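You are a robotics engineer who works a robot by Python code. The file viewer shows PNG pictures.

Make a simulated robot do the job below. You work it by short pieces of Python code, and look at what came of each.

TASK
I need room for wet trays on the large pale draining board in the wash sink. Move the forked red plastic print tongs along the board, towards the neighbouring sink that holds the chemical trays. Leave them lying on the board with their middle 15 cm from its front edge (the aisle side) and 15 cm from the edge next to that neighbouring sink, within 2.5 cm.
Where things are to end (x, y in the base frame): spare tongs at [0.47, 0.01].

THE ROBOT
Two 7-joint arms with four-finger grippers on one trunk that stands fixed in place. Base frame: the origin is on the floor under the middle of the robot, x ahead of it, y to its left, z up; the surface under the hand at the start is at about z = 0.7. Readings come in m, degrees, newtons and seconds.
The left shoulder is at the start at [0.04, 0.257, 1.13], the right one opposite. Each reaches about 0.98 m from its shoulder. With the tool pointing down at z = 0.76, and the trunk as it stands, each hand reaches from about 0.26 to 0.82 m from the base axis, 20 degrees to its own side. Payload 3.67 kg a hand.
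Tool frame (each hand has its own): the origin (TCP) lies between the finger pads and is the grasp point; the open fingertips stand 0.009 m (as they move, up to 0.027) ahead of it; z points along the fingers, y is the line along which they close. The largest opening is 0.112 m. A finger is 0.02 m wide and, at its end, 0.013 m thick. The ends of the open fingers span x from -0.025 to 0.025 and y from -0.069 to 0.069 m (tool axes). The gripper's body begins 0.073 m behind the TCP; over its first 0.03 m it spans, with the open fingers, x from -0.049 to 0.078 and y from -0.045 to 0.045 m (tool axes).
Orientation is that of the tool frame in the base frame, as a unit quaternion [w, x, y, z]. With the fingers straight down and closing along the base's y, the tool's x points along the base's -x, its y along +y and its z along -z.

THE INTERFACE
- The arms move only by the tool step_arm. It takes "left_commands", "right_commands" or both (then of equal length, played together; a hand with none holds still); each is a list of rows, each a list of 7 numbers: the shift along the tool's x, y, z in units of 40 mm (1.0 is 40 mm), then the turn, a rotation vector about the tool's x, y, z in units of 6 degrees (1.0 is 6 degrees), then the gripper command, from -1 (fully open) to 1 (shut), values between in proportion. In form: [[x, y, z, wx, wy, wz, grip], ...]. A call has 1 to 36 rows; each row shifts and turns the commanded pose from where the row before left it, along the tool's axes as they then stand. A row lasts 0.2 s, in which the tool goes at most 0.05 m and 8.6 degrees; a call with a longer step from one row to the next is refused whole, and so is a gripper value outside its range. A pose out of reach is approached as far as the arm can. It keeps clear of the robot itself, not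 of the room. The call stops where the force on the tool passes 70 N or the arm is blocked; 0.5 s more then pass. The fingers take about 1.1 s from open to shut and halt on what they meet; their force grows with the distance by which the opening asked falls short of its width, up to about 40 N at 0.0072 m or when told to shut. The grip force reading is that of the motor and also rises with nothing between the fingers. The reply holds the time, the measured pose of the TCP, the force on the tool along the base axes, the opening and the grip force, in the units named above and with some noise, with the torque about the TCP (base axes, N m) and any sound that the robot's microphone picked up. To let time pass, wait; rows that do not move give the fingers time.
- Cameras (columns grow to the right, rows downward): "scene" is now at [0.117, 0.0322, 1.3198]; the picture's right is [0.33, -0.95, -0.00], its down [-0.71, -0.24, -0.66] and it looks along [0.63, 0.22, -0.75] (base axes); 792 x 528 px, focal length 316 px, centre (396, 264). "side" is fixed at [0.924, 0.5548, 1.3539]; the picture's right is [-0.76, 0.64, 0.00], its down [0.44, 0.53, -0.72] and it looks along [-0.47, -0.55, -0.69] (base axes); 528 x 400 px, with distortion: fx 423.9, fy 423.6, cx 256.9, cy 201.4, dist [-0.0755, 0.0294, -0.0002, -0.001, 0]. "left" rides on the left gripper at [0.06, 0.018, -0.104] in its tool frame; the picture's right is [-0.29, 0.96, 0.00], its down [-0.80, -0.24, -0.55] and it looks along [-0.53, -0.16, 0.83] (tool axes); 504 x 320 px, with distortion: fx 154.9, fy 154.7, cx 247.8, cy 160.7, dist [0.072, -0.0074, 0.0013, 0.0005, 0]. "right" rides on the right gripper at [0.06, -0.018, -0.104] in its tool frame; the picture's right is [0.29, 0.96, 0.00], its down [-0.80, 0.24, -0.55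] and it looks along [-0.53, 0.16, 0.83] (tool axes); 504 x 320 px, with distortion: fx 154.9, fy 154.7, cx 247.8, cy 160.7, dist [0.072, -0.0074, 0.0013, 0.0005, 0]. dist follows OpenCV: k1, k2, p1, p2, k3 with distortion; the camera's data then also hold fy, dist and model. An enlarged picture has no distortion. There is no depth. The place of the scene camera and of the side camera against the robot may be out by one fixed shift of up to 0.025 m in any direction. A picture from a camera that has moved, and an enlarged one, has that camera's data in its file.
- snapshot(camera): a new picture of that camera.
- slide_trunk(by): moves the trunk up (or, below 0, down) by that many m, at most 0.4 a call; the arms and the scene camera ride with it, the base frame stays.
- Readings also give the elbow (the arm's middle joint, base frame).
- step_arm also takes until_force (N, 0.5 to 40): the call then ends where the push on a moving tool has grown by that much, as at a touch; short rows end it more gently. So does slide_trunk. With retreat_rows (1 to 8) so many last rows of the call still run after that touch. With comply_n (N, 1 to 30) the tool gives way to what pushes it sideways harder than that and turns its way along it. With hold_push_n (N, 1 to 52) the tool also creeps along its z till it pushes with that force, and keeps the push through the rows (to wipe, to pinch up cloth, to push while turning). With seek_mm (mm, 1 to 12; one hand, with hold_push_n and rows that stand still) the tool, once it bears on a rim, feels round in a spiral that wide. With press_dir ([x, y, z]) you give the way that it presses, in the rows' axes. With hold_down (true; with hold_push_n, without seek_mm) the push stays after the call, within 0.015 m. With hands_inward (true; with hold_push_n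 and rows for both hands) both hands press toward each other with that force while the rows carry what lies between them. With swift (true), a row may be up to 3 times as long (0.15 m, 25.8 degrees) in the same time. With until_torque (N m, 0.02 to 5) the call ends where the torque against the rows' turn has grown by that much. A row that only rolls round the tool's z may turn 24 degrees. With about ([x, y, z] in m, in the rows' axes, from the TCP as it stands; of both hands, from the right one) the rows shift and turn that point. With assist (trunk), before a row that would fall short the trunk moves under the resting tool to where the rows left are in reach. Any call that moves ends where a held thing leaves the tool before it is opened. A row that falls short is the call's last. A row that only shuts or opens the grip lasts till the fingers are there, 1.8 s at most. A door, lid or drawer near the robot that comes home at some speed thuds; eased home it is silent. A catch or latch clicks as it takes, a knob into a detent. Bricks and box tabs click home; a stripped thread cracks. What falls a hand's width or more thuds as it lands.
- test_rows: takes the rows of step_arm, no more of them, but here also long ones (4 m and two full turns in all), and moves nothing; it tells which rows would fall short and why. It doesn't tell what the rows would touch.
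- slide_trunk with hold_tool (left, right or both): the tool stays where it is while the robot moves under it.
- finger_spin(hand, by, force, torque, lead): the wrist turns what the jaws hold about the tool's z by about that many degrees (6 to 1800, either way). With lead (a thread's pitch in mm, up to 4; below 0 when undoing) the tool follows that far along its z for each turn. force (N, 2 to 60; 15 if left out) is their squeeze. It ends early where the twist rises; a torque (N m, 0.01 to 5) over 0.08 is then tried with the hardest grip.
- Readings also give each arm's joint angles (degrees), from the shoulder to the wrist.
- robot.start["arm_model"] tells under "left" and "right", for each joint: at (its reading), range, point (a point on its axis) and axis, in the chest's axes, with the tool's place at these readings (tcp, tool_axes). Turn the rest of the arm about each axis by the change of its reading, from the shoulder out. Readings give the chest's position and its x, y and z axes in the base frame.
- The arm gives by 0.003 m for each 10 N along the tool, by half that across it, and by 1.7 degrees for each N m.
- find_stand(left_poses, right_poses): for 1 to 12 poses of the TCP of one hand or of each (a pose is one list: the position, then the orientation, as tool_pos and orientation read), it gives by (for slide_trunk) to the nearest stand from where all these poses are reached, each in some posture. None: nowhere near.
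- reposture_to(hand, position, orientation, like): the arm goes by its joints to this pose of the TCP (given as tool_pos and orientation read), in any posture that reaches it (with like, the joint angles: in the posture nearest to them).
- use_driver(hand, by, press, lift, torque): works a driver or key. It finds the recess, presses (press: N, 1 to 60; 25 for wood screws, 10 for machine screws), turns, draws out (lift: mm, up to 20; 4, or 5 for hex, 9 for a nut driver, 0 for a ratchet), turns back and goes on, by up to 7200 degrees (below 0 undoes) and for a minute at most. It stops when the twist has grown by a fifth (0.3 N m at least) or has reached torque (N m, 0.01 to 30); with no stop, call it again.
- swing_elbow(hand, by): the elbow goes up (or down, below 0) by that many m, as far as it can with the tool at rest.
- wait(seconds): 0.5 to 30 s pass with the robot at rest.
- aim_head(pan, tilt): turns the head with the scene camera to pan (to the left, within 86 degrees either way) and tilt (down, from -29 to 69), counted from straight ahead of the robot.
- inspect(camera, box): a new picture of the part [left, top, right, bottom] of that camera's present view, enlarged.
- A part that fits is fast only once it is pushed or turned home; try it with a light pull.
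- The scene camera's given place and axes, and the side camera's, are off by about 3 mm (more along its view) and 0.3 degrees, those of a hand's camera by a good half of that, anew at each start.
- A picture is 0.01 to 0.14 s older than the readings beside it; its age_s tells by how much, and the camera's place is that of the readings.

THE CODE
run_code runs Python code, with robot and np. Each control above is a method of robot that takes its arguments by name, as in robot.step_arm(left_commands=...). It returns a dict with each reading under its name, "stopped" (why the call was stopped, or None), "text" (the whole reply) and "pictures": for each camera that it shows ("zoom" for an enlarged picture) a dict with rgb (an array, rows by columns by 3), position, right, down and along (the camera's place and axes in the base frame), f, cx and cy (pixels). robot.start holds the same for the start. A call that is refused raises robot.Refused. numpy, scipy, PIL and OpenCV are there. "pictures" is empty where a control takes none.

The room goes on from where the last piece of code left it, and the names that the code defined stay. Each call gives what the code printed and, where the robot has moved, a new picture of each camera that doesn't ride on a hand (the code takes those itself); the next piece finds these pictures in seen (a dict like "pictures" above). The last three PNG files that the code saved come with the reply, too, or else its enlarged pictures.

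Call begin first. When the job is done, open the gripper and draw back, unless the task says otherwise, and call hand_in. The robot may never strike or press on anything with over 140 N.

Request:
begin()

```text
The code runs in /workdir/runs/start0.
time: 0.0
left_tool_pos: [0.6004, 0.3358, 0.9691]
left_orientation: [-0.001, 0.001, 1.0, 0.0]
left_contact_force: [0.2, 0.2, 0.6]
left_torque: [-0.02, -0.02, -0.02]
left_finger_gap: 0.1118
left_finger_force: 0.0
left_joint angles: [61.4, 48.4, -42.0, 93.2, 70.8, -115.3, 32.5]
left_elbow: [0.2714, 0.506, 1.0323]
right_tool_pos: [0.579, -0.0898, 0.9655]
right_orientation: [0.0, 0.0, 1.0, 0.0]
right_contact_force: [0.1, -0.9, -0.4]
right_torque: [0.0, 0.02, 0.01]
right_finger_gap: 0.1121
right_finger_force: 0.0
right_joint angles: [81.3, 31.1, -71.0, 93.9, -96.9, 104.7, -119.4]
right_elbow: [0.351, -0.4121, 1.0919]
trunk travel left (down, up): [-0.25, 0.264]
chest position: [0.0054, 0.0013, 1.1292]
chest axes: [[1.0, 0.0, -0.0051], [0.0, 1.0, -0.0009], [0.0051, 0.0009, 1.0]]
head pan, tilt: [19.0, 48.2]
at 0 s; pictures: scene, side
```

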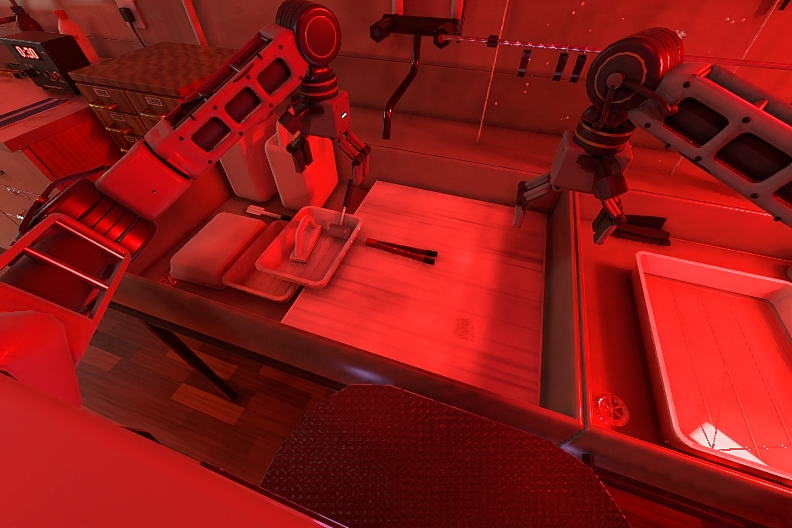

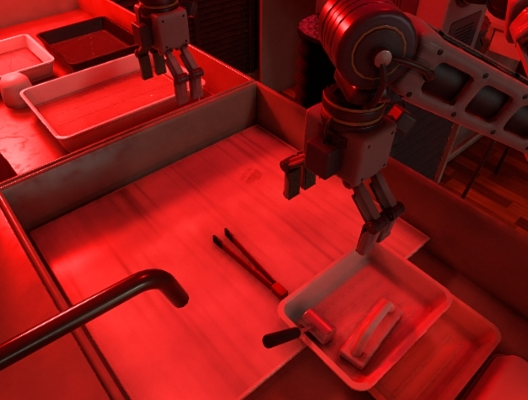

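```python
import numpy as np, cv2
from PIL import Image
print(robot.start.keys())
for k,v in robot.start['pictures'].items():
    print(k,{a:b for a,b in v.items() if a!='rgb'})
z1=robot.inspect(camera='scene',box=[330,200,470,293])
z2=robot.inspect(camera='side',box=[190,205,330,311])
l=robot.snapshot(camera='left')
print(z1['text'])
def save(p,name,s=1,gray=False):
    im=p['rgb'] if isinstance(p,dict) else p
    if gray:
        g=im.astype(float).sum(2); g=(g/g.max())**0.7*255; im=g.astype(np.uint8)
    im=Image.fromarray(im)
    if s!=1: im=im.resize((int(im.width*s),int(im.height*s)),Image.LANCZOS)
    im.save(name)
save(z1['pictures']['zoom'],'a.png');save(z2['pictures']['zoom'],'b.png');save(l['pictures']['left'],'c.png',2)
```

```text
dict_keys(['stopped', 'text', 'time', 'left_tool_pos', 'left_orientation', 'left_contact_force', 'left_torque', 'left_finger_gap', 'left_finger_force', 'left_joint angles', 'left_elbow', 'right_tool_pos', 'right_orientation', 'right_contact_force', 'right_torque', 'right_finger_gap', 'right_finger_force', 'right_joint angles', 'right_elbow', 'trunk travel left (down, up)', 'chest position', 'chest axes', 'head pan, tilt', 'pictures', 'arm_model'])
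scene {'position': array([0.117 , 0.0322, 1.3198]), 'right': array([ 3.258e-01, -9.454e-01, -8.000e-04]), 'down': array([-0.7082, -0.2435, -0.6627]), 'along': array([ 0.6264,  0.2165, -0.7489]), 'f': 315.8, 'cx': 396.0, 'cy': 264.0, 'age_s': 0.037}
right {'position': array([ 0.5193, -0.1082,  1.0696]), 'right': array([-2.880e-01,  9.576e-01, -1.000e-04]), 'down': array([0.7973, 0.2399, 0.5539]), 'along': array([ 0.5304,  0.1594, -0.8326]), 'f': 154.9, 'cx': 247.8, 'cy': 160.7, 'fy': 154.7, 'dist': array([ 0.072 , -0.0074,  0.0013,  0.0005,  0.    ]), 'model': 'radial', 'age_s': 0.036}
left {'position': array([0.5423, 0.3528, 1.0723]), 'right': array([ 2.880e-01,  9.577e-01, -8.000e-04]), 'down': array([ 0.7978, -0.2395,  0.5533]), 'along': array([ 0.5297, -0.16  , -0.833 ]), 'f': 154.9, 'cx': 247.8, 'cy': 160.7, 'fy': 154.7, 'dist': array([ 0.072 , -0.0074,  0.0013,  0.0005,  0.    ]), 'model': 'radial', 'age_s': 0.023}
side {'position': array([0.924 , 0.5548, 1.3539]), 'right': array([-0.7643,  0.6449,  0.    ]), 'down': array([ 0.4447,  0.527 , -0.7242]), 'along': array([-0.4671, -0.5535, -0.6896]), 'f': 423.9, 'cx': 256.9, 'cy': 201.4, 'fy': 423.6, 'dist': array([-0.0755,  0.0294, -0.0002, -0.001 ,  0.    ]), 'model': 'radial', 'age_s': 0.093}
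5.66 times; it has an f, cx and cy of its own
at 0 s; pictures: a.png, b.png, c.png
```

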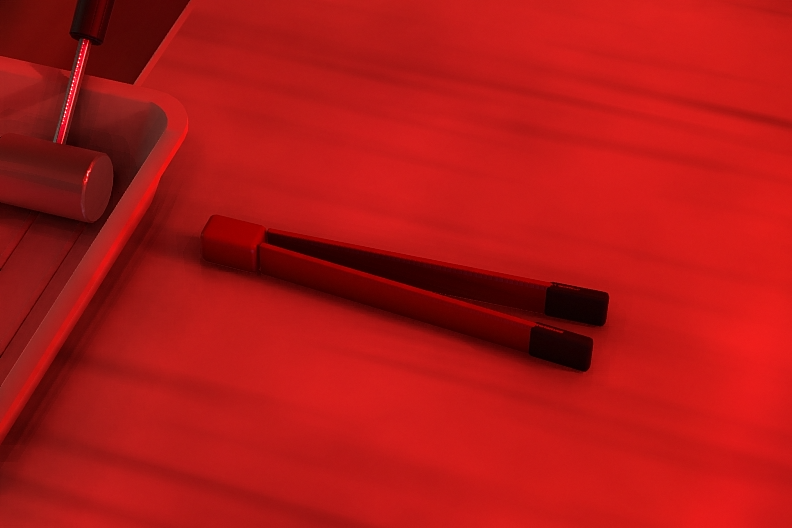

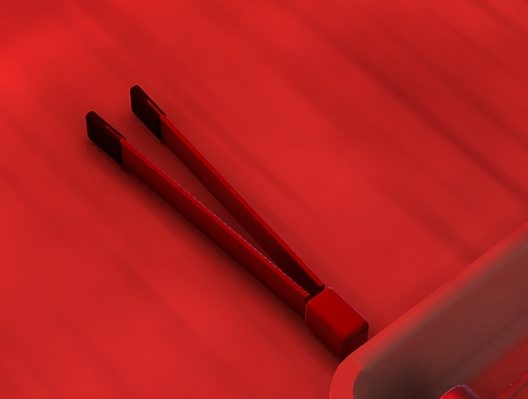

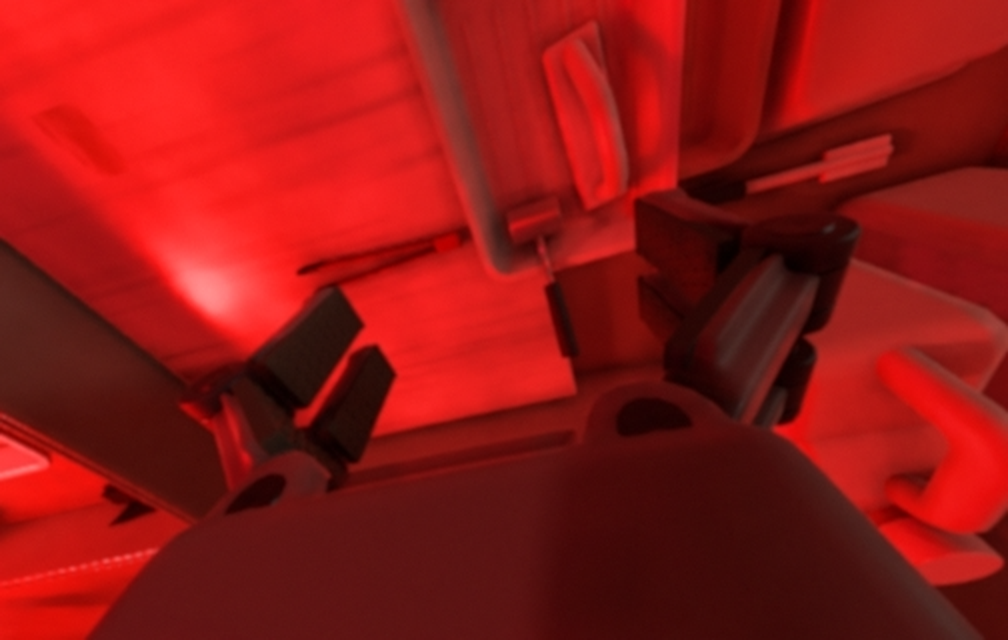

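```python
from scipy.spatial.transform import Rotation as Rot
def ray(p,u,v):
    fx=p['f']; fy=p.get('fy',fx)
    if p.get('dist') is not None:
        K=np.array([[fx,0,p['cx']],[0,fy,p['cy']],[0,0,1]])
        x,y=cv2.undistortPointsIter(np.array([[[u,v]]],float),K,np.array(p['dist']),None,None,(3,100,1e-9))[0,0]
    else:
        x=(u-p['cx'])/fx; y=(v-p['cy'])/fy
    d=np.array(p['along'])+x*np.array(p['right'])+y*np.array(p['down'])
    return np.array(p['position']),d/np.linalg.norm(d)
def onz(p,u,v,z):
    o,d=ray(p,u,v); return o+d*(z-o[2])/d[2]
def tri(*rs):
    A=np.zeros((3,3));b=np.zeros(3)
    for o,d in rs:
        M=np.eye(3)-np.outer(d,d);A+=M;b+=M@o
    X=np.linalg.solve(A,b)
    return X.round(4),[round(float(np.linalg.norm(np.cross(X-o,d))),4) for o,d in rs]
def proj(p,X):
    X=np.atleast_2d(X)-np.array(p['position'])
    c=np.stack([X@p['right'],X@p['down'],X@p['along']],1)
    fx=p['f']; fy=p.get('fy',fx)
    K=np.array([[fx,0,p['cx']],[0,fy,p['cy']],[0,0,1]])
    d=np.array(p['dist']) if p.get('dist') is not None else np.zeros(5)
    return cv2.projectPoints(c,np.zeros(3),np.zeros(3),K,d)[0][:,0]
Z1=z1['pictures']['zoom'];Z2=z2['pictures']['zoom']
print('tip far',tri(ray(Z1,607,293),ray(Z2,91,112)))
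print('tip near',tri(ray(Z1,591,338),ray(Z2,136,86)))
print('block top',tri(ray(Z1,235,228),ray(Z2,337,314)))
S0=robot.start['pictures']['scene'];D0=robot.start['pictures']['side']
print('board front-left',tri(ray(S0,281,322),ray(D0,429,238)))
for n,uv in dict(fl=(281,322),bl=(377,181),br=(547,214),fr=(538,405)).items(): print(n,onz(S0,*uv,0.7))
for n,uv in dict(fl=(429,238),br=(30,232),fr=(256,124)).items(): print(n,onz(D0,*uv,0.7))
r=robot.snapshot(camera='right')
save(r['pictures']['right'],'c.png',2)
save(S0,'a.png',2,True);save(D0,'b.png',2,True)
```

```text
tip far (array([0.6473, 0.1079, 0.7719]), [0.0027, 0.0027])
tip near (array([0.6198, 0.108 , 0.7718]), [0.0025, 0.0025])
block top (array([0.6335, 0.2724, 0.7704]), [0.0027, 0.0027])
board front-left (array([0.353 , 0.3633, 0.7706]), [0.0057, 0.0057])
fl [0.38597251 0.39970599 0.7       ]
bl [0.97218923 0.39606731 0.7       ]
br [ 0.97722451 -0.15728288  0.7       ]
fr [ 0.38783316 -0.15597939  0.7       ]
fl [0.27902438 0.34478123 0.7       ]
br [ 0.90861272 -0.20770305  0.7       ]
fr [ 0.28185145 -0.20995005  0.7       ]
at 0 s; pictures: c.png, a.png, b.png
```

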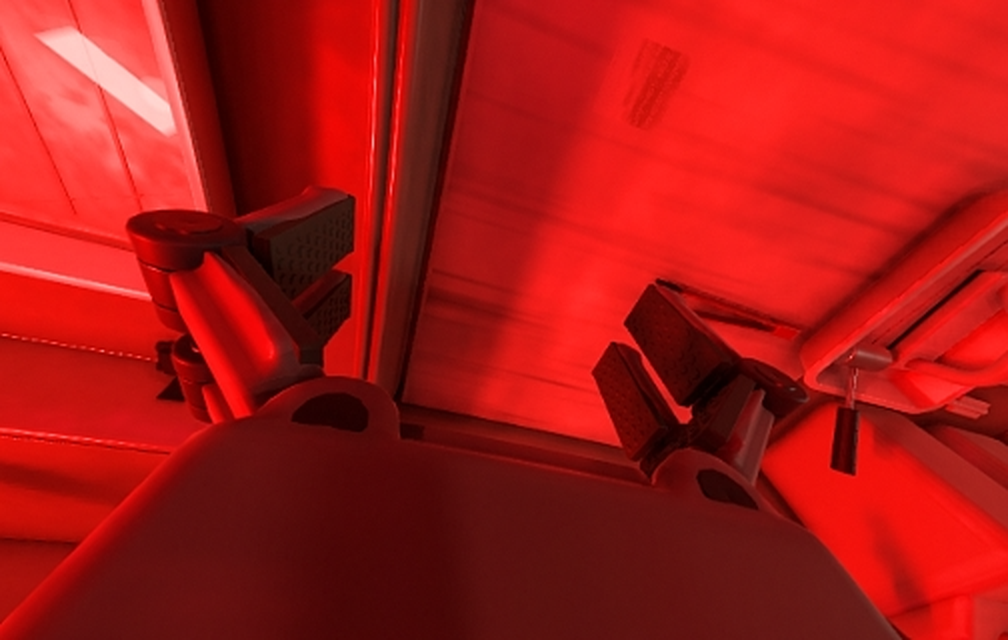

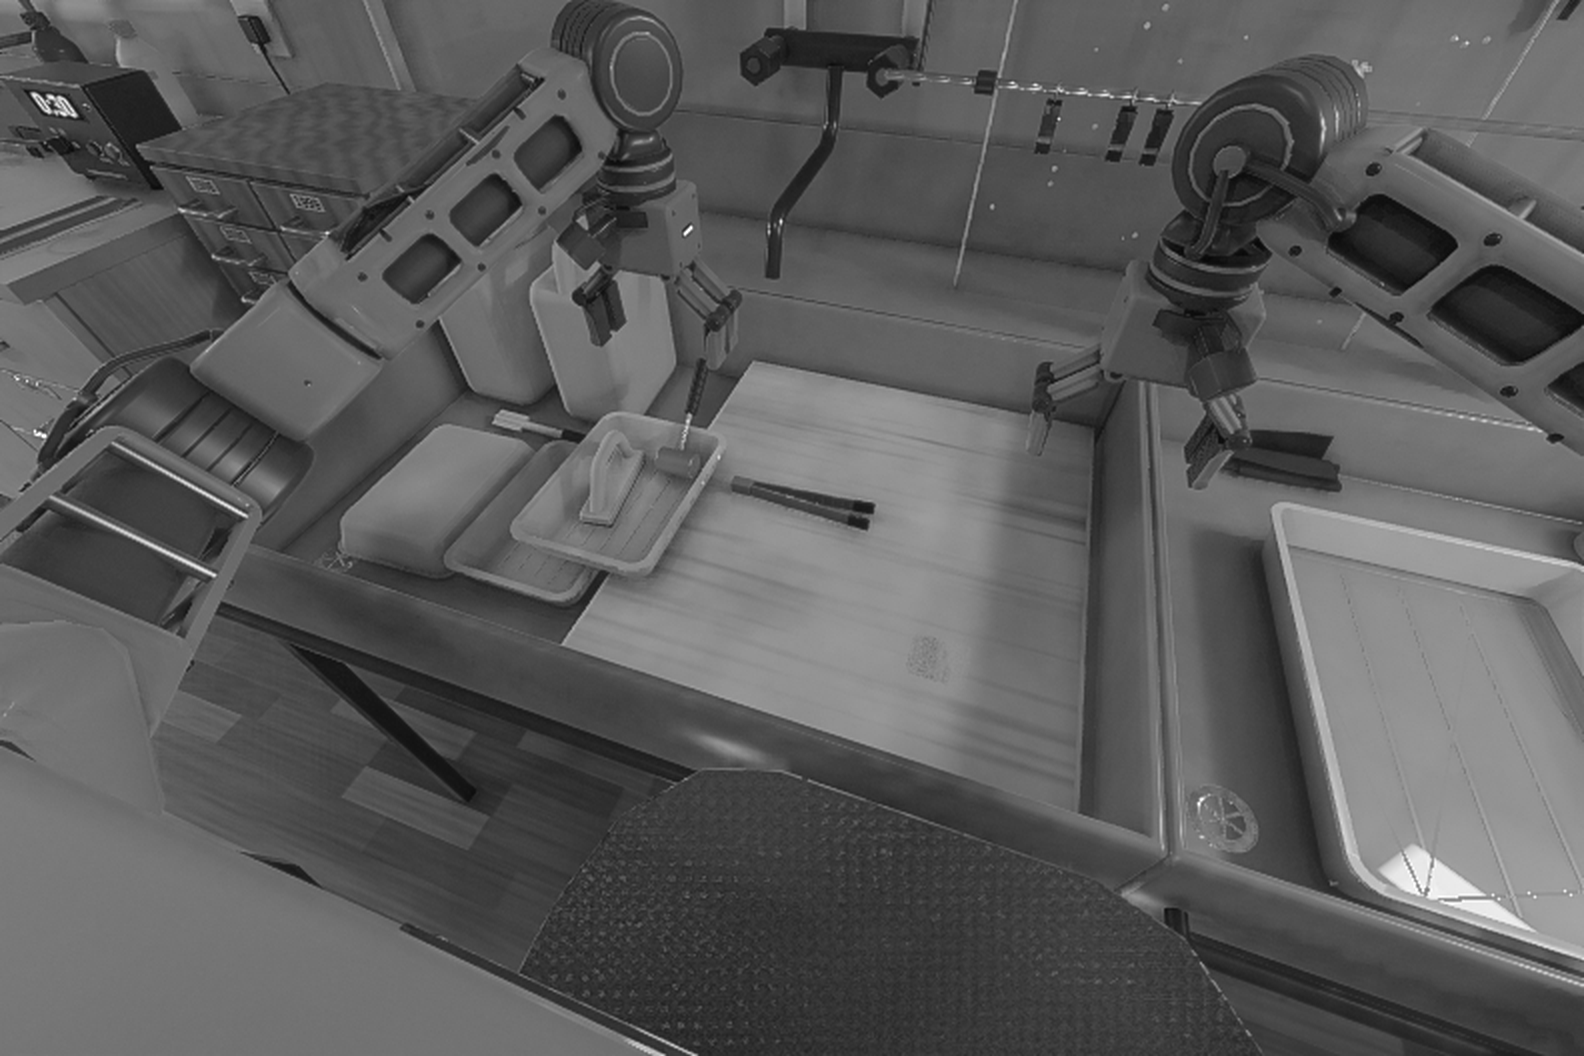

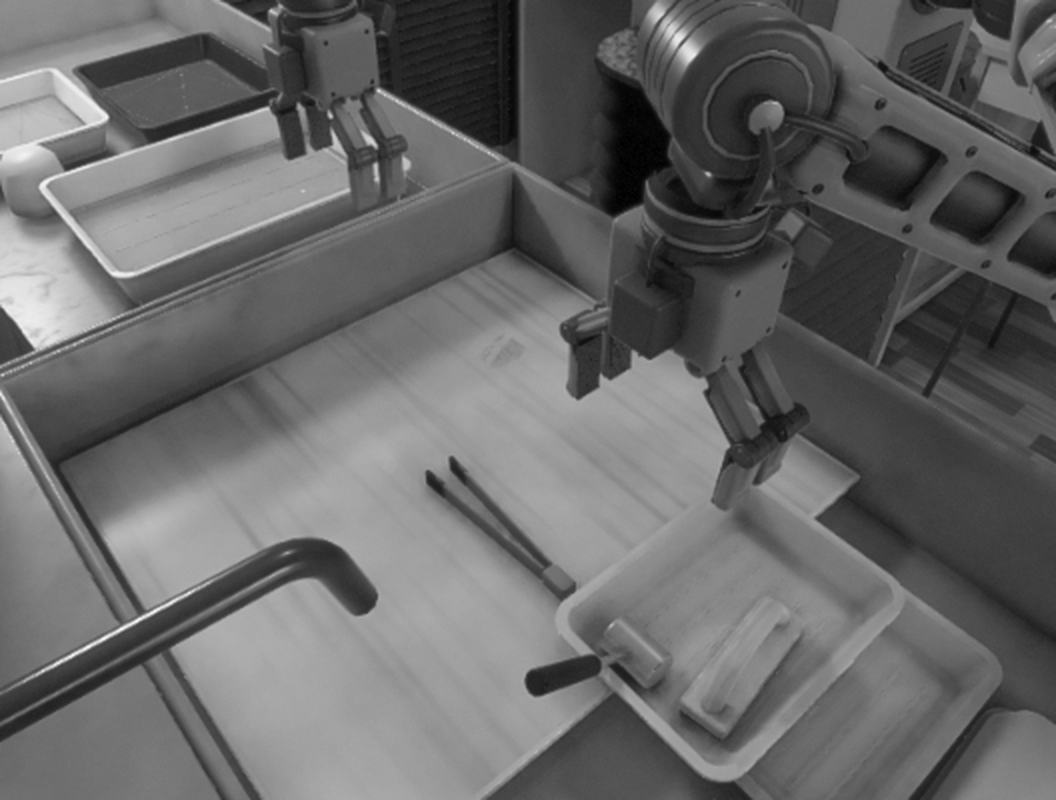

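```python
print('spout',tri(ray(S0,386,137),ray(D0,185,302)))
print('spout bend',tri(ray(S0,388,108),ray(D0,155,277)))
print('roller handle end',tri(ray(S0,351,181),ray(D0,266,341)))
print('tray corner br',tri(ray(S0,361,219),ray(D0,279,308)))
print('board br',tri(ray(S0,547,214),ray(D0,30,232)))
print('sink corner',tri(ray(S0,584,429),ray(D0,256,82)))
print('stain',tri(ray(S0,464,329),ray(D0,252,175)))
def R_of(q): return Rot.from_quat([q[1],q[2],q[3],q[0]])
def q_of(R):
    q=R.as_quat(); return [q[3],q[0],q[1],q[2]]
last=robot.start
def pose(h,st=None):
    st=st or last
    return np.array(st[h+'_tool_pos']),R_of(st[h+'_orientation'])
def down(yaw):  # yaw about base z from the nominal down pose
    return Rot.from_euler('z',yaw,degrees=True)*R_of([0,0,1,0])
def rows_to(p0,R0,p1,R1,g,step=0.03,ang=6,n=None):
    p1=np.array(p1,float)
    rv=(R0.inv()*R1).as_rotvec()
    if n is None: n=int(max(1,np.ceil(np.linalg.norm(p1-p0)/step),np.ceil(np.degrees(np.linalg.norm(rv))/ang)))
    rows=[];R=R0
    for i in range(n):
        d=R.inv().apply((p1-p0)/n)/0.04
        rows.append([*map(float,d),*map(float,np.degrees(rv/n)/6),float(g)])
        R=R*Rot.from_rotvec(rv/n)
    return rows
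def show(r,h):
    print('t',r['time'],'stopped',r['stopped'],{k:r[h+'_'+k] for k in ['tool_pos','orientation','contact_force','finger_gap','finger_force','joint angles','elbow']})
def go(h,p1,R1,g,step=0.03,ang=6,**kw):
    global last
    p0,R0=pose(h)
    if R1 is None: R1=R0
    r=robot.step_arm(**{h+'_commands':rows_to(p0,R0,p1,R1,g,step,ang)},**kw)
    last=r; show(r,h); return r
for yaw in (90,-90):
    p0,R0=pose('left')
    rows=rows_to(p0,R0,[0.62,0.2,0.93],down(yaw),-1,ang=8)+rows_to(np.array([0.62,0.2,0.93]),down(yaw),[0.63,0.2,0.765],down(yaw),-1,step=0.045)+rows_to(np.array([0.63,0.2,0.765]),down(yaw),[0.47,0.01,0.765],down(yaw),-1,step=0.045)
    print(yaw,robot.test_rows(left_commands=rows)['text'])
print(robot.start['arm_model']['left'])
z=robot.inspect(camera='scene',box=[410,290,520,363]); save(z['pictures']['zoom'],'a.png',1,True)
```

```text
spout (array([0.8152, 0.2997, 0.9456]), [0.0006, 0.0006])
spout bend (array([0.8375, 0.2982, 1.0078]), [0.0027, 0.0027])
roller handle end (array([0.741 , 0.3642, 0.8548]), [0.0055, 0.0055])
tray corner br (array([0.6707, 0.3126, 0.7983]), [0.0042, 0.0042])
board br (array([ 0.9089, -0.1436,  0.7518]), [0.0026, 0.0026])
sink corner (array([ 0.3109, -0.1722,  0.8517]), [0.0022, 0.0022])
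stain (array([0.4711, 0.0059, 0.7543]), [0.0032, 0.0032])
90 every row is in reach
-90 every row is in reach
{'at': [61.44, 48.37, -42.02, 93.17, 70.82, -115.3, 32.46], 'range': [[-66.0, 170.0], [-23.0, 147.0], [-147.0, 147.0], [2.0, 144.0], [-164.0, 164.0], [-115.0, 115.0], [-172.0, 172.0]], 'point': [[0.0342, 0.1801, 0.0013], [0.0342, 0.2555, 0.0013], [0.0959, 0.3344, -0.0318], [0.2655, 0.5039, -0.0955], [0.3828, 0.4652, -0.0495], [0.589, 0.3332, 0.0684], [0.5895, 0.3333, 0.0134]], 'axis': [[0.0, -1.0, -0.0009], [0.4736, -0.0008, 0.8807], [-0.5851, -0.7477, 0.314], [0.1721, -0.4928, -0.8529], [-0.7589, 0.4858, -0.4338], [-0.5367, -0.8438, -0.006], [-0.0093, -0.0012, 1.0]], 'slides': [False, False, False, False, False, False, False], 'tcp': [0.591, 0.3335, -0.1531], 'tool_axes': [[-1.0, 0.0001, -0.0093], [0.0001, 1.0, 0.0012], [0.0093, 0.0012, -1.0]]}
at 0 s; pictures: scene, side, a.png
```

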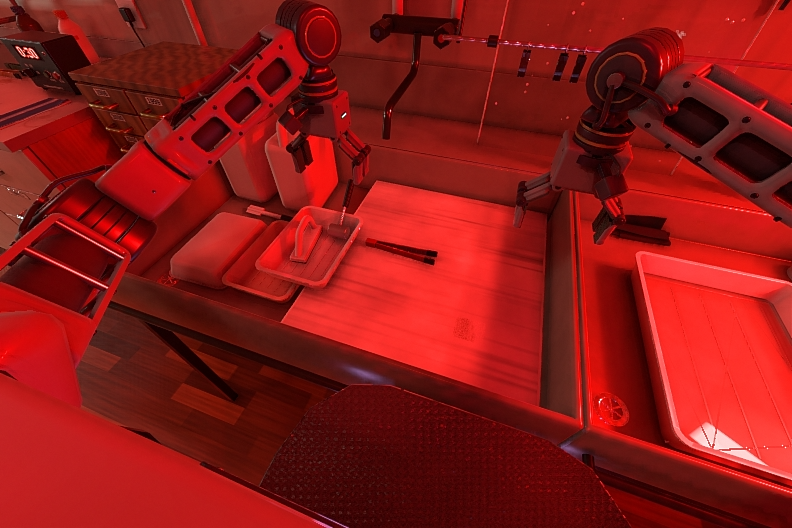

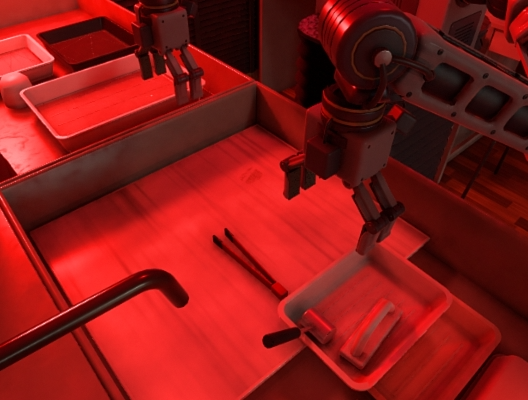

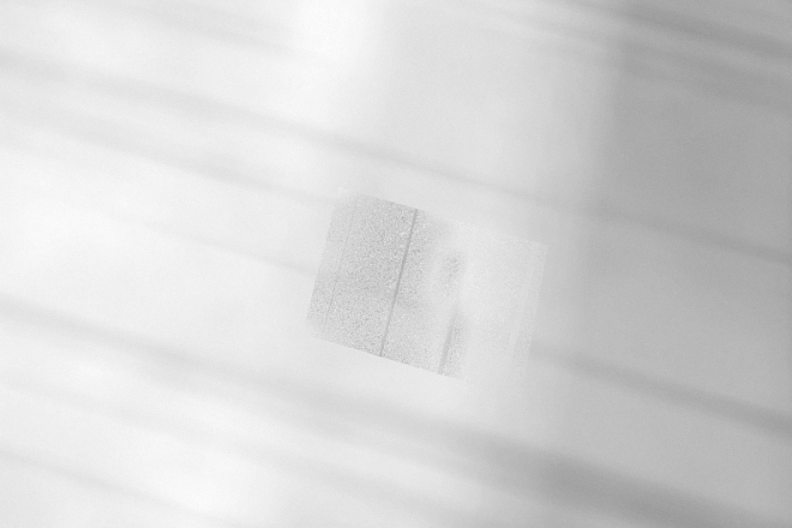

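```python
R0pic=r['pictures']['right']; L0pic=l['pictures']['left']
go('right',[0.52,-0.33,1.0],None,-1)
go('left',[0.60,0.21,0.93],down(90),-1)
L1=robot.snapshot(camera='left')['pictures']['left']
save(L1,'a.png',2)
```

```text
t 3.1 stopped None {'tool_pos': [0.5187, -0.3312, 1.0007], 'orientation': [0.0, 0.0, 1.0, 0.0], 'contact_force': [-0.7, -0.9, -0.3], 'finger_gap': 0.1121, 'finger_force': 0.1, 'joint angles': [80.5, 66.5, -66.3, 109.5, -88.7, 105.3, -137.6], 'elbow': [0.2064, -0.5661, 1.1222]}
t 7.3 stopped None {'tool_pos': [0.5985, 0.2112, 0.9308], 'orientation': [0.001, -0.706, 0.708, 0.001], 'contact_force': [-0.3, 0.2, -0.2], 'finger_gap': 0.1118, 'finger_force': 0.0, 'joint angles': [72.9, 43.2, -64.2, 95.0, 78.2, -104.5, 137.3], 'elbow': [0.3063, 0.4755, 1.0613]}
at 7 s; pictures: scene, side, a.png
```

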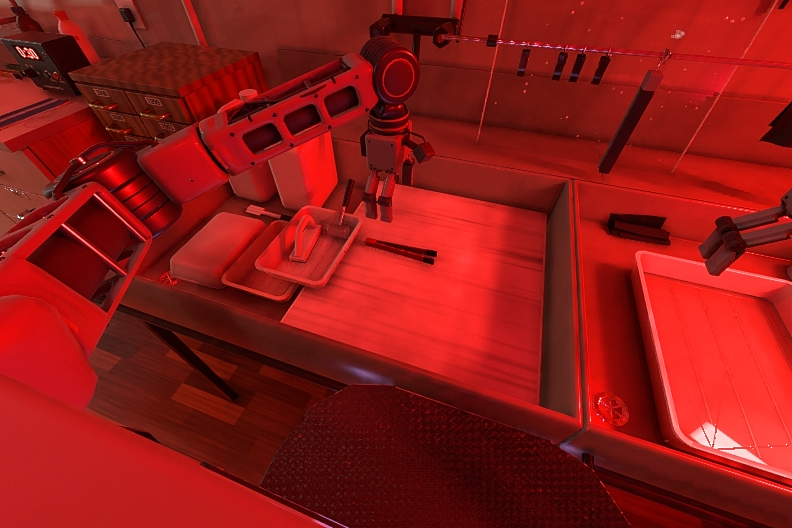

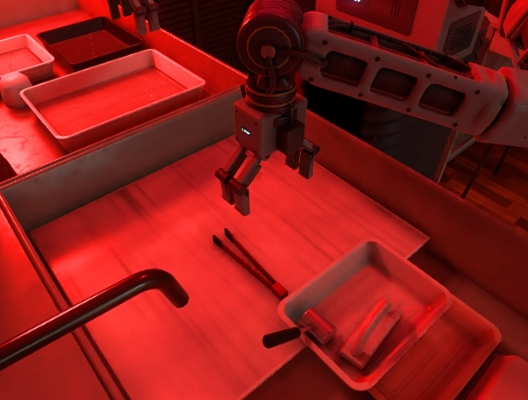

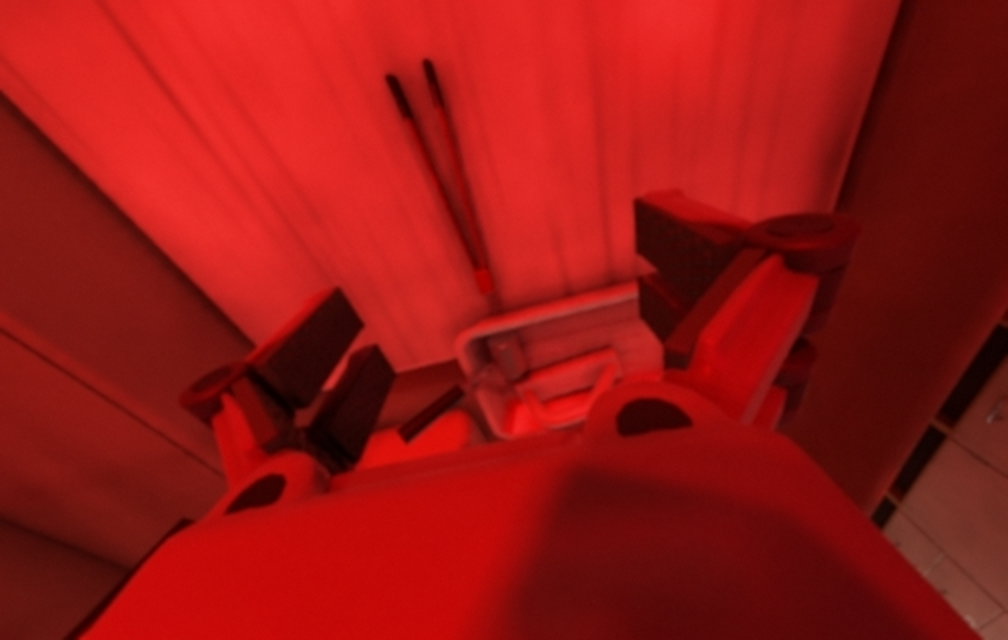

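```python
for n,uv in dict(tipfar=(390,76),tipnear=(427,61),blk=(483,280)).items(): print(n,onz(L1,uv[0]/2,uv[1]/2,0.77).round(4))
print('front edge',onz(L1,450,2,0.755),onz(L1,418,100,0.755))
zl1=robot.inspect(camera='left',box=[130,10,350,160])['pictures']['zoom']
go('left',[0.63,0.19,0.84],down(90),-1,step=0.02)
L2=robot.snapshot(camera='left')['pictures']['left']
zl2=robot.inspect(camera='left',box=[110,0,410,200])['pictures']['zoom']
save(L2,'a.png',2);save(zl1,'b.png',2);save(zl2,'c.png',2)
```

```text
tipfar [0.6431 0.1148 0.77  ]
tipnear [0.6171 0.1149 0.77  ]
blk [0.6311 0.2706 0.77  ]
front edge [0.33866355 0.17929068 0.755     ] [0.33859489 0.29483971 0.755     ]
t 9.5 stopped None {'tool_pos': [0.6304, 0.1907, 0.8411], 'orientation': [0.0, 0.709, -0.705, 0.001], 'contact_force': [0.5, -0.3, 0.2], 'finger_gap': 0.1118, 'finger_force': 0.0, 'joint angles': [68.4, 37.6, -68.6, 86.4, 72.2, -96.1, 134.8], 'elbow': [0.3231, 0.4465, 1.0316]}
at 10 s; pictures: scene, side, a.png, b.png, c.png
```

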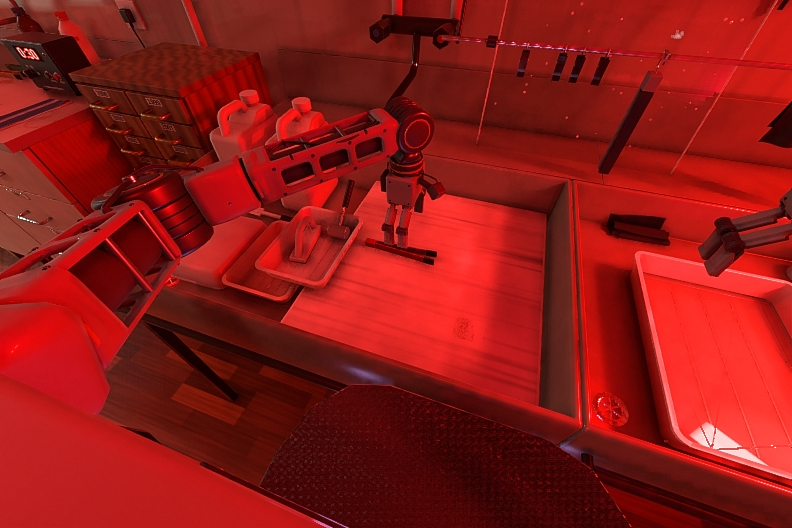

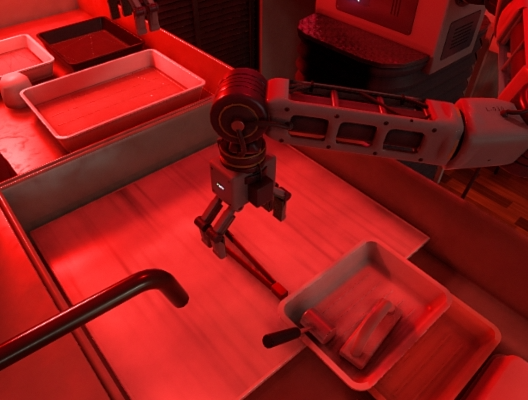

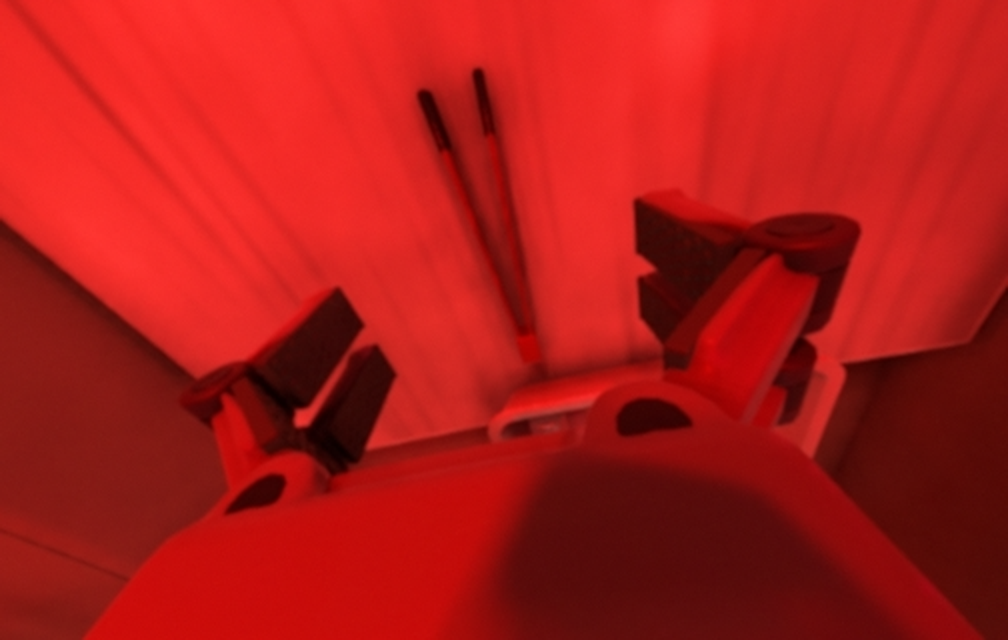

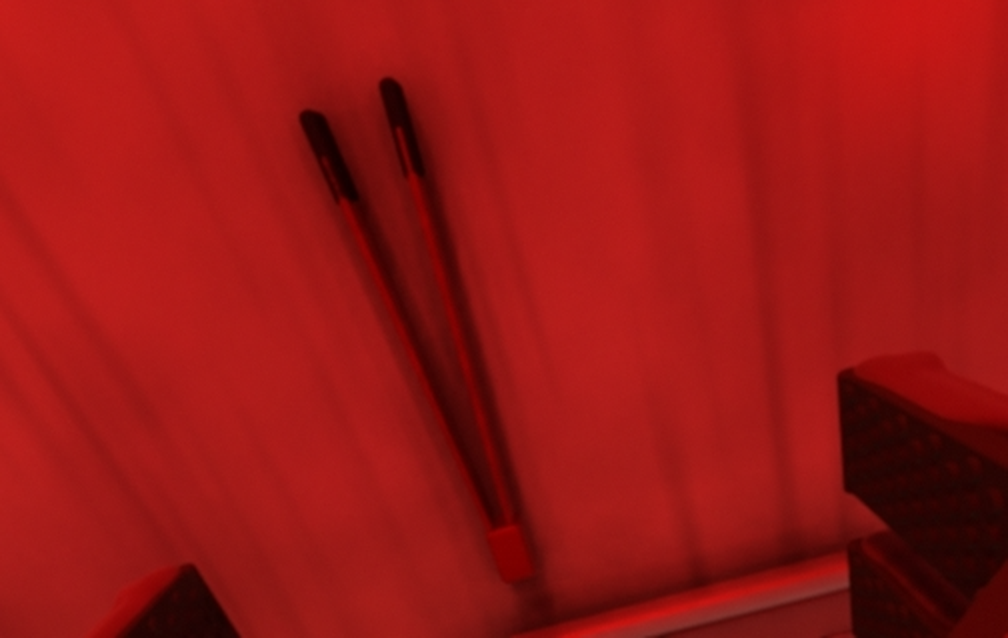

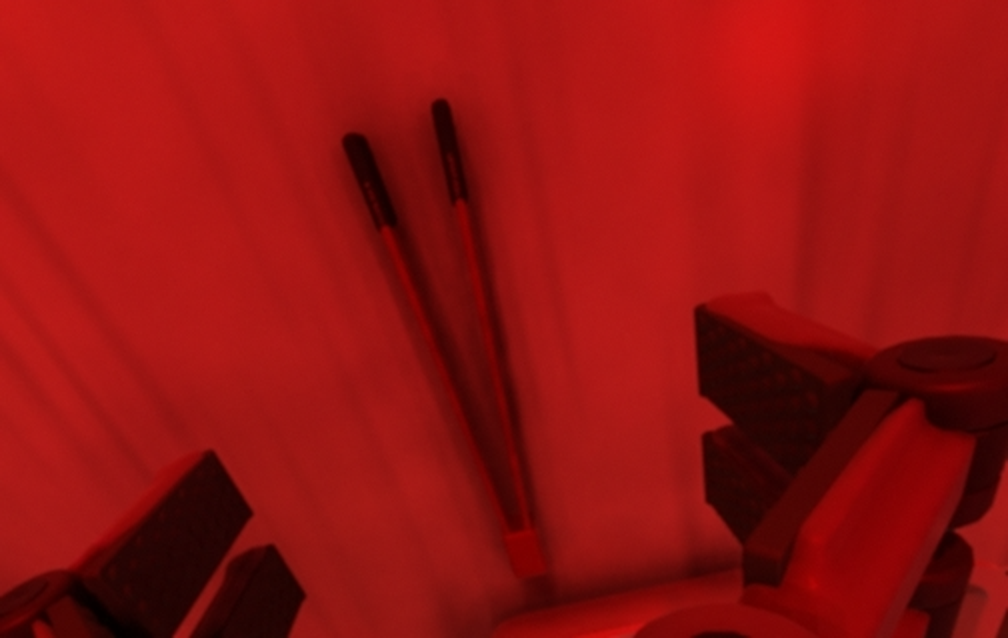

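```python
for n,a,b in [('tipfar',(307,112),(350,135)),('tipnear',(387,79),(440,100)),('blk',(510,554),(525,553)),('blk end',(515,582),(531,576)),('cap far',(345,200),(385,227)),('cap near',(413,176),(459,201))]:
    print(n,tri(ray(zl1,a[0]/2,a[1]/2),ray(zl2,b[0]/2,b[1]/2)))
print('blk with L0',tri(ray(zl1,255,277),ray(zl2,262.5,276.5),ray(L0pic,446/2,242/2),ray(R0pic,786/2,332/2)))
print('board FL', tri(ray(L2,970/2,342/2),ray(D0,429,238)), onz(L2,485,171,0.755))
print('board BL', tri(ray(L0pic,576/2,393/2),ray(L1,397/2,372/2)),tri(ray(L0pic,576/2,393/2),ray(S0,377,181)))
print('board BR', tri(ray(R0pic,402/2,400/2),ray(S0,547,214)),onz(R0pic,201,200,0.755),onz(R0pic,238,1,0.755))
print('stain',tri(ray(R0pic,655/2,84/2),ray(L0pic,80/2,140/2)))
```

```text
tipfar (array([0.6478, 0.1114, 0.7517]), [0.0004, 0.0004])
tipnear (array([0.6188, 0.112 , 0.7584]), [0.0005, 0.0005])
blk (array([0.6332, 0.2789, 0.758 ]), [0.0002, 0.0002])
blk end (array([0.6341, 0.2911, 0.7609]), [0.001, 0.001])
cap far (array([0.6467, 0.1371, 0.7517]), [0.0002, 0.0002])
cap near (array([0.6213, 0.1373, 0.7534]), [0.0006, 0.0006])
blk with L0 (array([0.6317, 0.2741, 0.7644]), [0.0017, 0.0008, 0.0012, 0.0006])
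board FL (array([0.3348, 0.3629, 0.7523]), [0.003, 0.003]) [0.34373265 0.35753613 0.755     ]
board BL (array([0.7687, 0.3486, 0.8206]), [0.0387, 0.0387]) (array([0.9027, 0.3669, 0.7496]), [0.0007, 0.0007])
board BR (array([ 0.8688, -0.1351,  0.7756]), [0.0025, 0.0025]) [ 0.88974828 -0.13840103  0.755     ] [ 0.46657514 -0.1385055   0.755     ]
stain (array([0.4702, 0.0089, 0.749 ]), [0.0011, 0.0011])
at 10 s; pictures: none, as the robot has not moved
```

```python
go('left',[0.632,0.215,0.81],down(90),0.0,step=0.01)
last=robot.step_arm(left_commands=[[0,0,0,0,0,0,0.0]]*3); show(last,'left')
L3=robot.snapshot(camera='left')['pictures']['left'];save(L3,'a.png',2)
for n,X in dict(tf=[0.645,0.112,0.765],tn=[0.618,0.112,0.765],b=[0.632,0.275,0.765]).items(): print(n,proj(L3,X)*2)
```

```text
t 10.9 stopped None {'tool_pos': [0.6325, 0.2136, 0.8123], 'orientation': [0.001, 0.709, -0.705, -0.002], 'contact_force': [0.1, -0.2, 0.1], 'finger_gap': 0.0565, 'finger_force': 0.1, 'joint angles': [65.9, 39.7, -68.8, 85.5, 71.1, -93.4, 132.1], 'elbow': [0.3104, 0.4562, 1.0232]}
t 11.5 stopped None {'tool_pos': [0.6322, 0.2137, 0.8119], 'orientation': [0.0, -0.706, 0.708, 0.001], 'contact_force': [-0.3, 0.4, 0.1], 'finger_gap': 0.0565, 'finger_force': 0.0, 'joint angles': [65.9, 39.7, -68.9, 85.5, 71.1, -93.4, 131.6], 'elbow': [0.3088, 0.46, 1.0198]}
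tf [[370.65632787 -14.10232179]]
tn [[448.43780743 -51.21517398]]
b [[527.034219   350.01620904]]
at 12 s; pictures: scene, side, a.png
```

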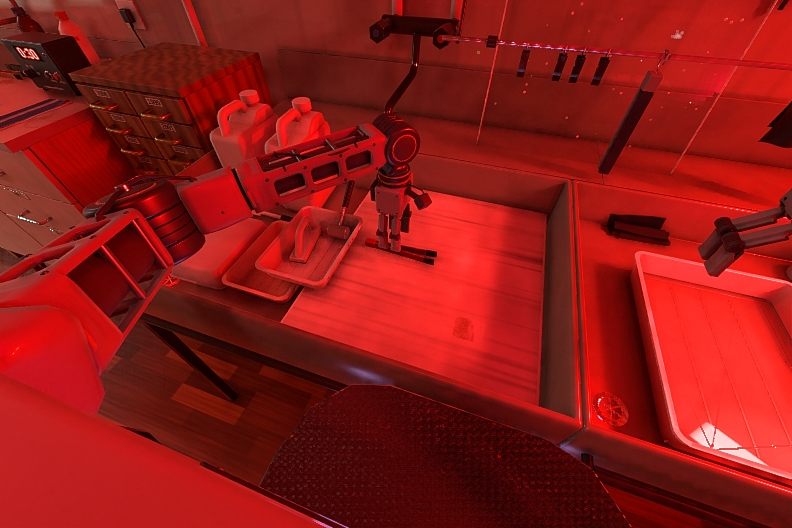

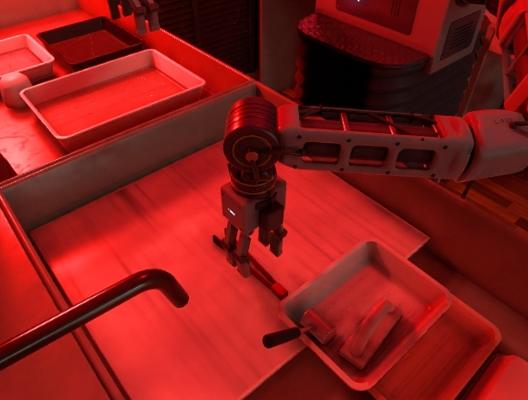

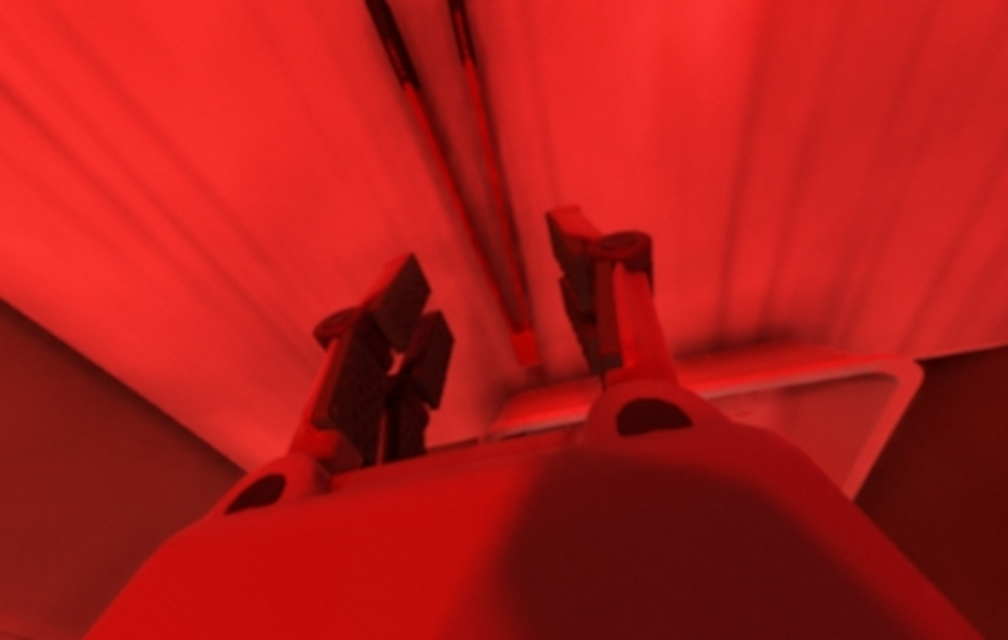

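```python
go('left',[0.6325,0.219,0.792],down(90),0.0,step=0.01)
r=go('left',[0.6325,0.219,0.762],down(90),0.0,step=0.002,until_force=3)
print(r['text'])
L4=robot.snapshot(camera='left')['pictures']['left'];save(L4,'a.png',2)
z=robot.inspect(camera='side',box=[190,205,330,311]);save(z['pictures']['zoom'],'b.png',1.5)
```

```text
t 12.7 stopped None {'tool_pos': [0.6326, 0.2194, 0.7917], 'orientation': [0.001, -0.707, 0.707, 0.0], 'contact_force': [0.3, -0.6, 0.2], 'finger_gap': 0.0565, 'finger_force': 0.0, 'joint angles': [64.2, 39.9, -69.1, 84.7, 70.0, -91.5, 131.0], 'elbow': [0.3039, 0.4582, 1.0145]}
t 15.5 stopped stopped in row 12 (left hand): the force on the tool changed by as much as was asked; the commanded pose now lies on the row's line, as far along as the tool got {'tool_pos': [0.6326, 0.2216, 0.7712], 'orientation': [0.0, -0.707, 0.707, 0.001], 'contact_force': [0.3, -0.2, 1.0], 'finger_gap': 0.0565, 'finger_force': 0.1, 'joint angles': [62.8, 39.4, -69.5, 83.4, 69.0, -89.8, 130.3], 'elbow': [0.3021, 0.4565, 1.0087]}
time: 15.5
left_tool_pos: [0.6326, 0.2216, 0.7712]
left_orientation: [0.0, -0.707, 0.707, 0.001]
left_contact_force: [0.3, -0.2, 1.0]
left_torque: [-0.04, 0.04, 0.02]
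left_finger_gap: 0.0565
left_finger_force: 0.1
left_joint angles: [62.8, 39.4, -69.5, 83.4, 69.0, -89.8, 130.3]
left_elbow: [0.3021, 0.4565, 1.0087]
right_tool_pos: [0.5186, -0.3313, 1.0009]
right_orientation: [0.0, 0.0, 1.0, 0.0]
right_contact_force: [-0.4, 0.6, -0.3]
right_torque: [0.0, 0.02, 0.0]
right_finger_gap: 0.1121
right_finger_force: 0.0
right_joint angles: [83.0, 66.7, -68.6, 109.4, -87.8, 104.9, -137.6]
right_elbow: [0.2075, -0.5668, 1.1231]
left joints allow a turn about the tool's z of: [300.0, -40.0]
trunk travel left (down, up): [-0.25, 0.263]
chest position: [0.0055, -0.0002, 1.1287]
chest axes: [[1.0, 0.0, -0.0047], [0.0, 1.0, 0.0006], [0.0047, -0.0006, 1.0]]
head pan, tilt: [19.0, 48.2]
stopped in row 12 (left hand): the force on the tool changed by as much as was asked; the commanded pose now lies on the row's line, as far along as the tool got
at 16 s; pictures: scene, side, a.png, b.png
```

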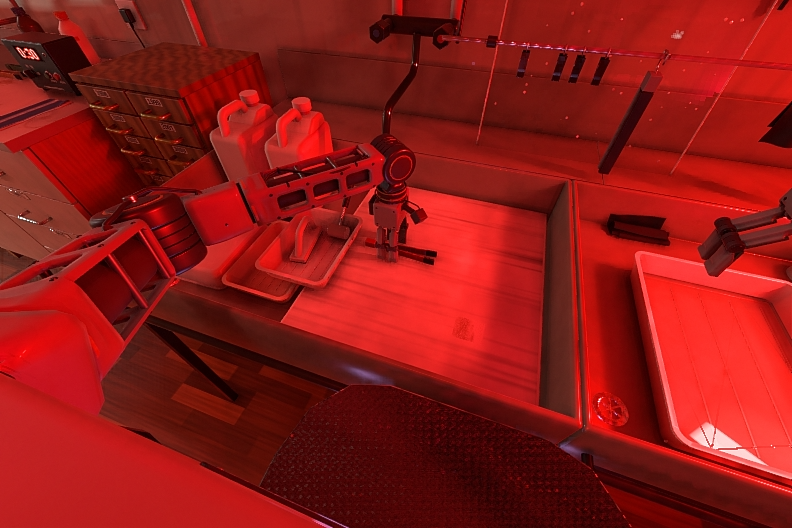

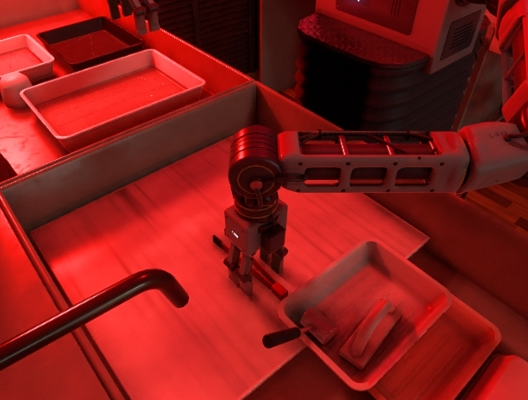

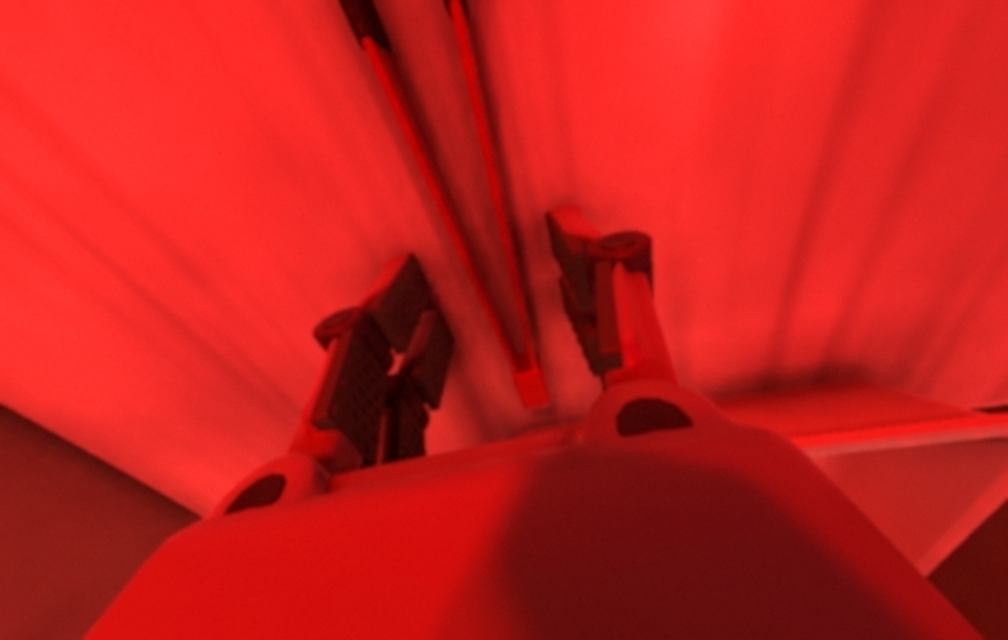

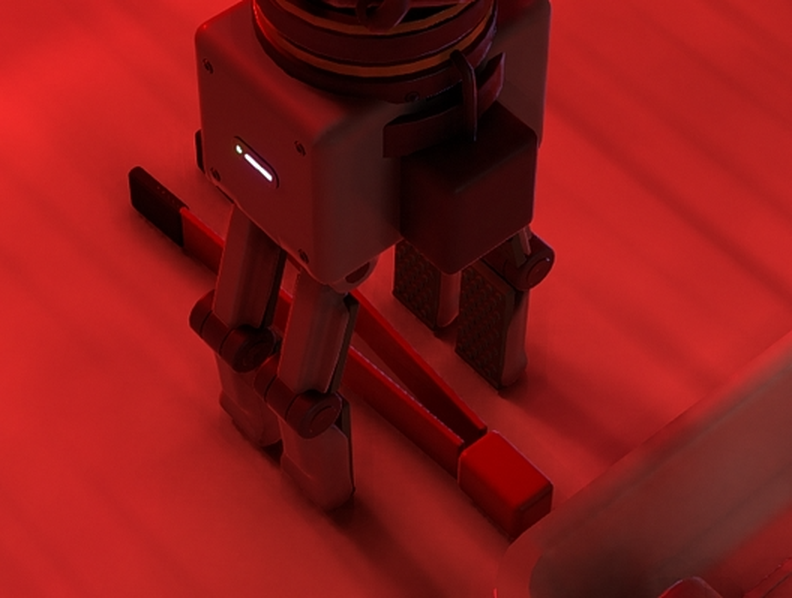

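```python
def g_of(gap): return float(np.clip(1-2*gap/0.112,-1,1))
last=robot.step_arm(left_commands=[[0,0,-0.0035/0.04,0,0,0,0.0],[0,0,0,0,0,0,0.0]]); show(last,'left')
for gap in (0.035,0.026,0.021,0.017):
    last=robot.step_arm(left_commands=[[0,0,0,0,0,0,g_of(gap)]]*3); print(gap,last['left_finger_gap'],last['left_finger_force'],last['left_contact_force'],last['left_tool_pos'],last['stopped'])
    if last['left_finger_force']>10: break
L5=robot.snapshot(camera='left')['pictures']['left'];save(L5,'a.png',2)
z=robot.inspect(camera='side',box=[190,205,330,311]);save(z['pictures']['zoom'],'b.png',1.5)
```

```text
t 16.1 stopped None {'tool_pos': [0.6331, 0.2202, 0.775], 'orientation': [0.0, -0.707, 0.707, 0.001], 'contact_force': [-0.4, 0.1, 0.2], 'finger_gap': 0.0565, 'finger_force': 0.0, 'joint angles': [63.0, 39.4, -69.3, 83.6, 69.1, -90.2, 130.4], 'elbow': [0.3026, 0.4555, 1.0116]}
0.035 0.035 0.0 [0.6, -0.3, -1.0] [0.6328, 0.2205, 0.7745] None
0.026 0.0262 0.0 [0.1, -0.7, -0.6] [0.6311, 0.2209, 0.7743] None
0.021 0.0212 0.0 [-0.1, -0.8, 0.2] [0.6331, 0.2193, 0.7755] None
0.017 0.0181 1.6 [0.2, 0.2, 0.7] [0.6329, 0.2195, 0.7752] None
at 20 s; pictures: scene, side, a.png, b.png
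```

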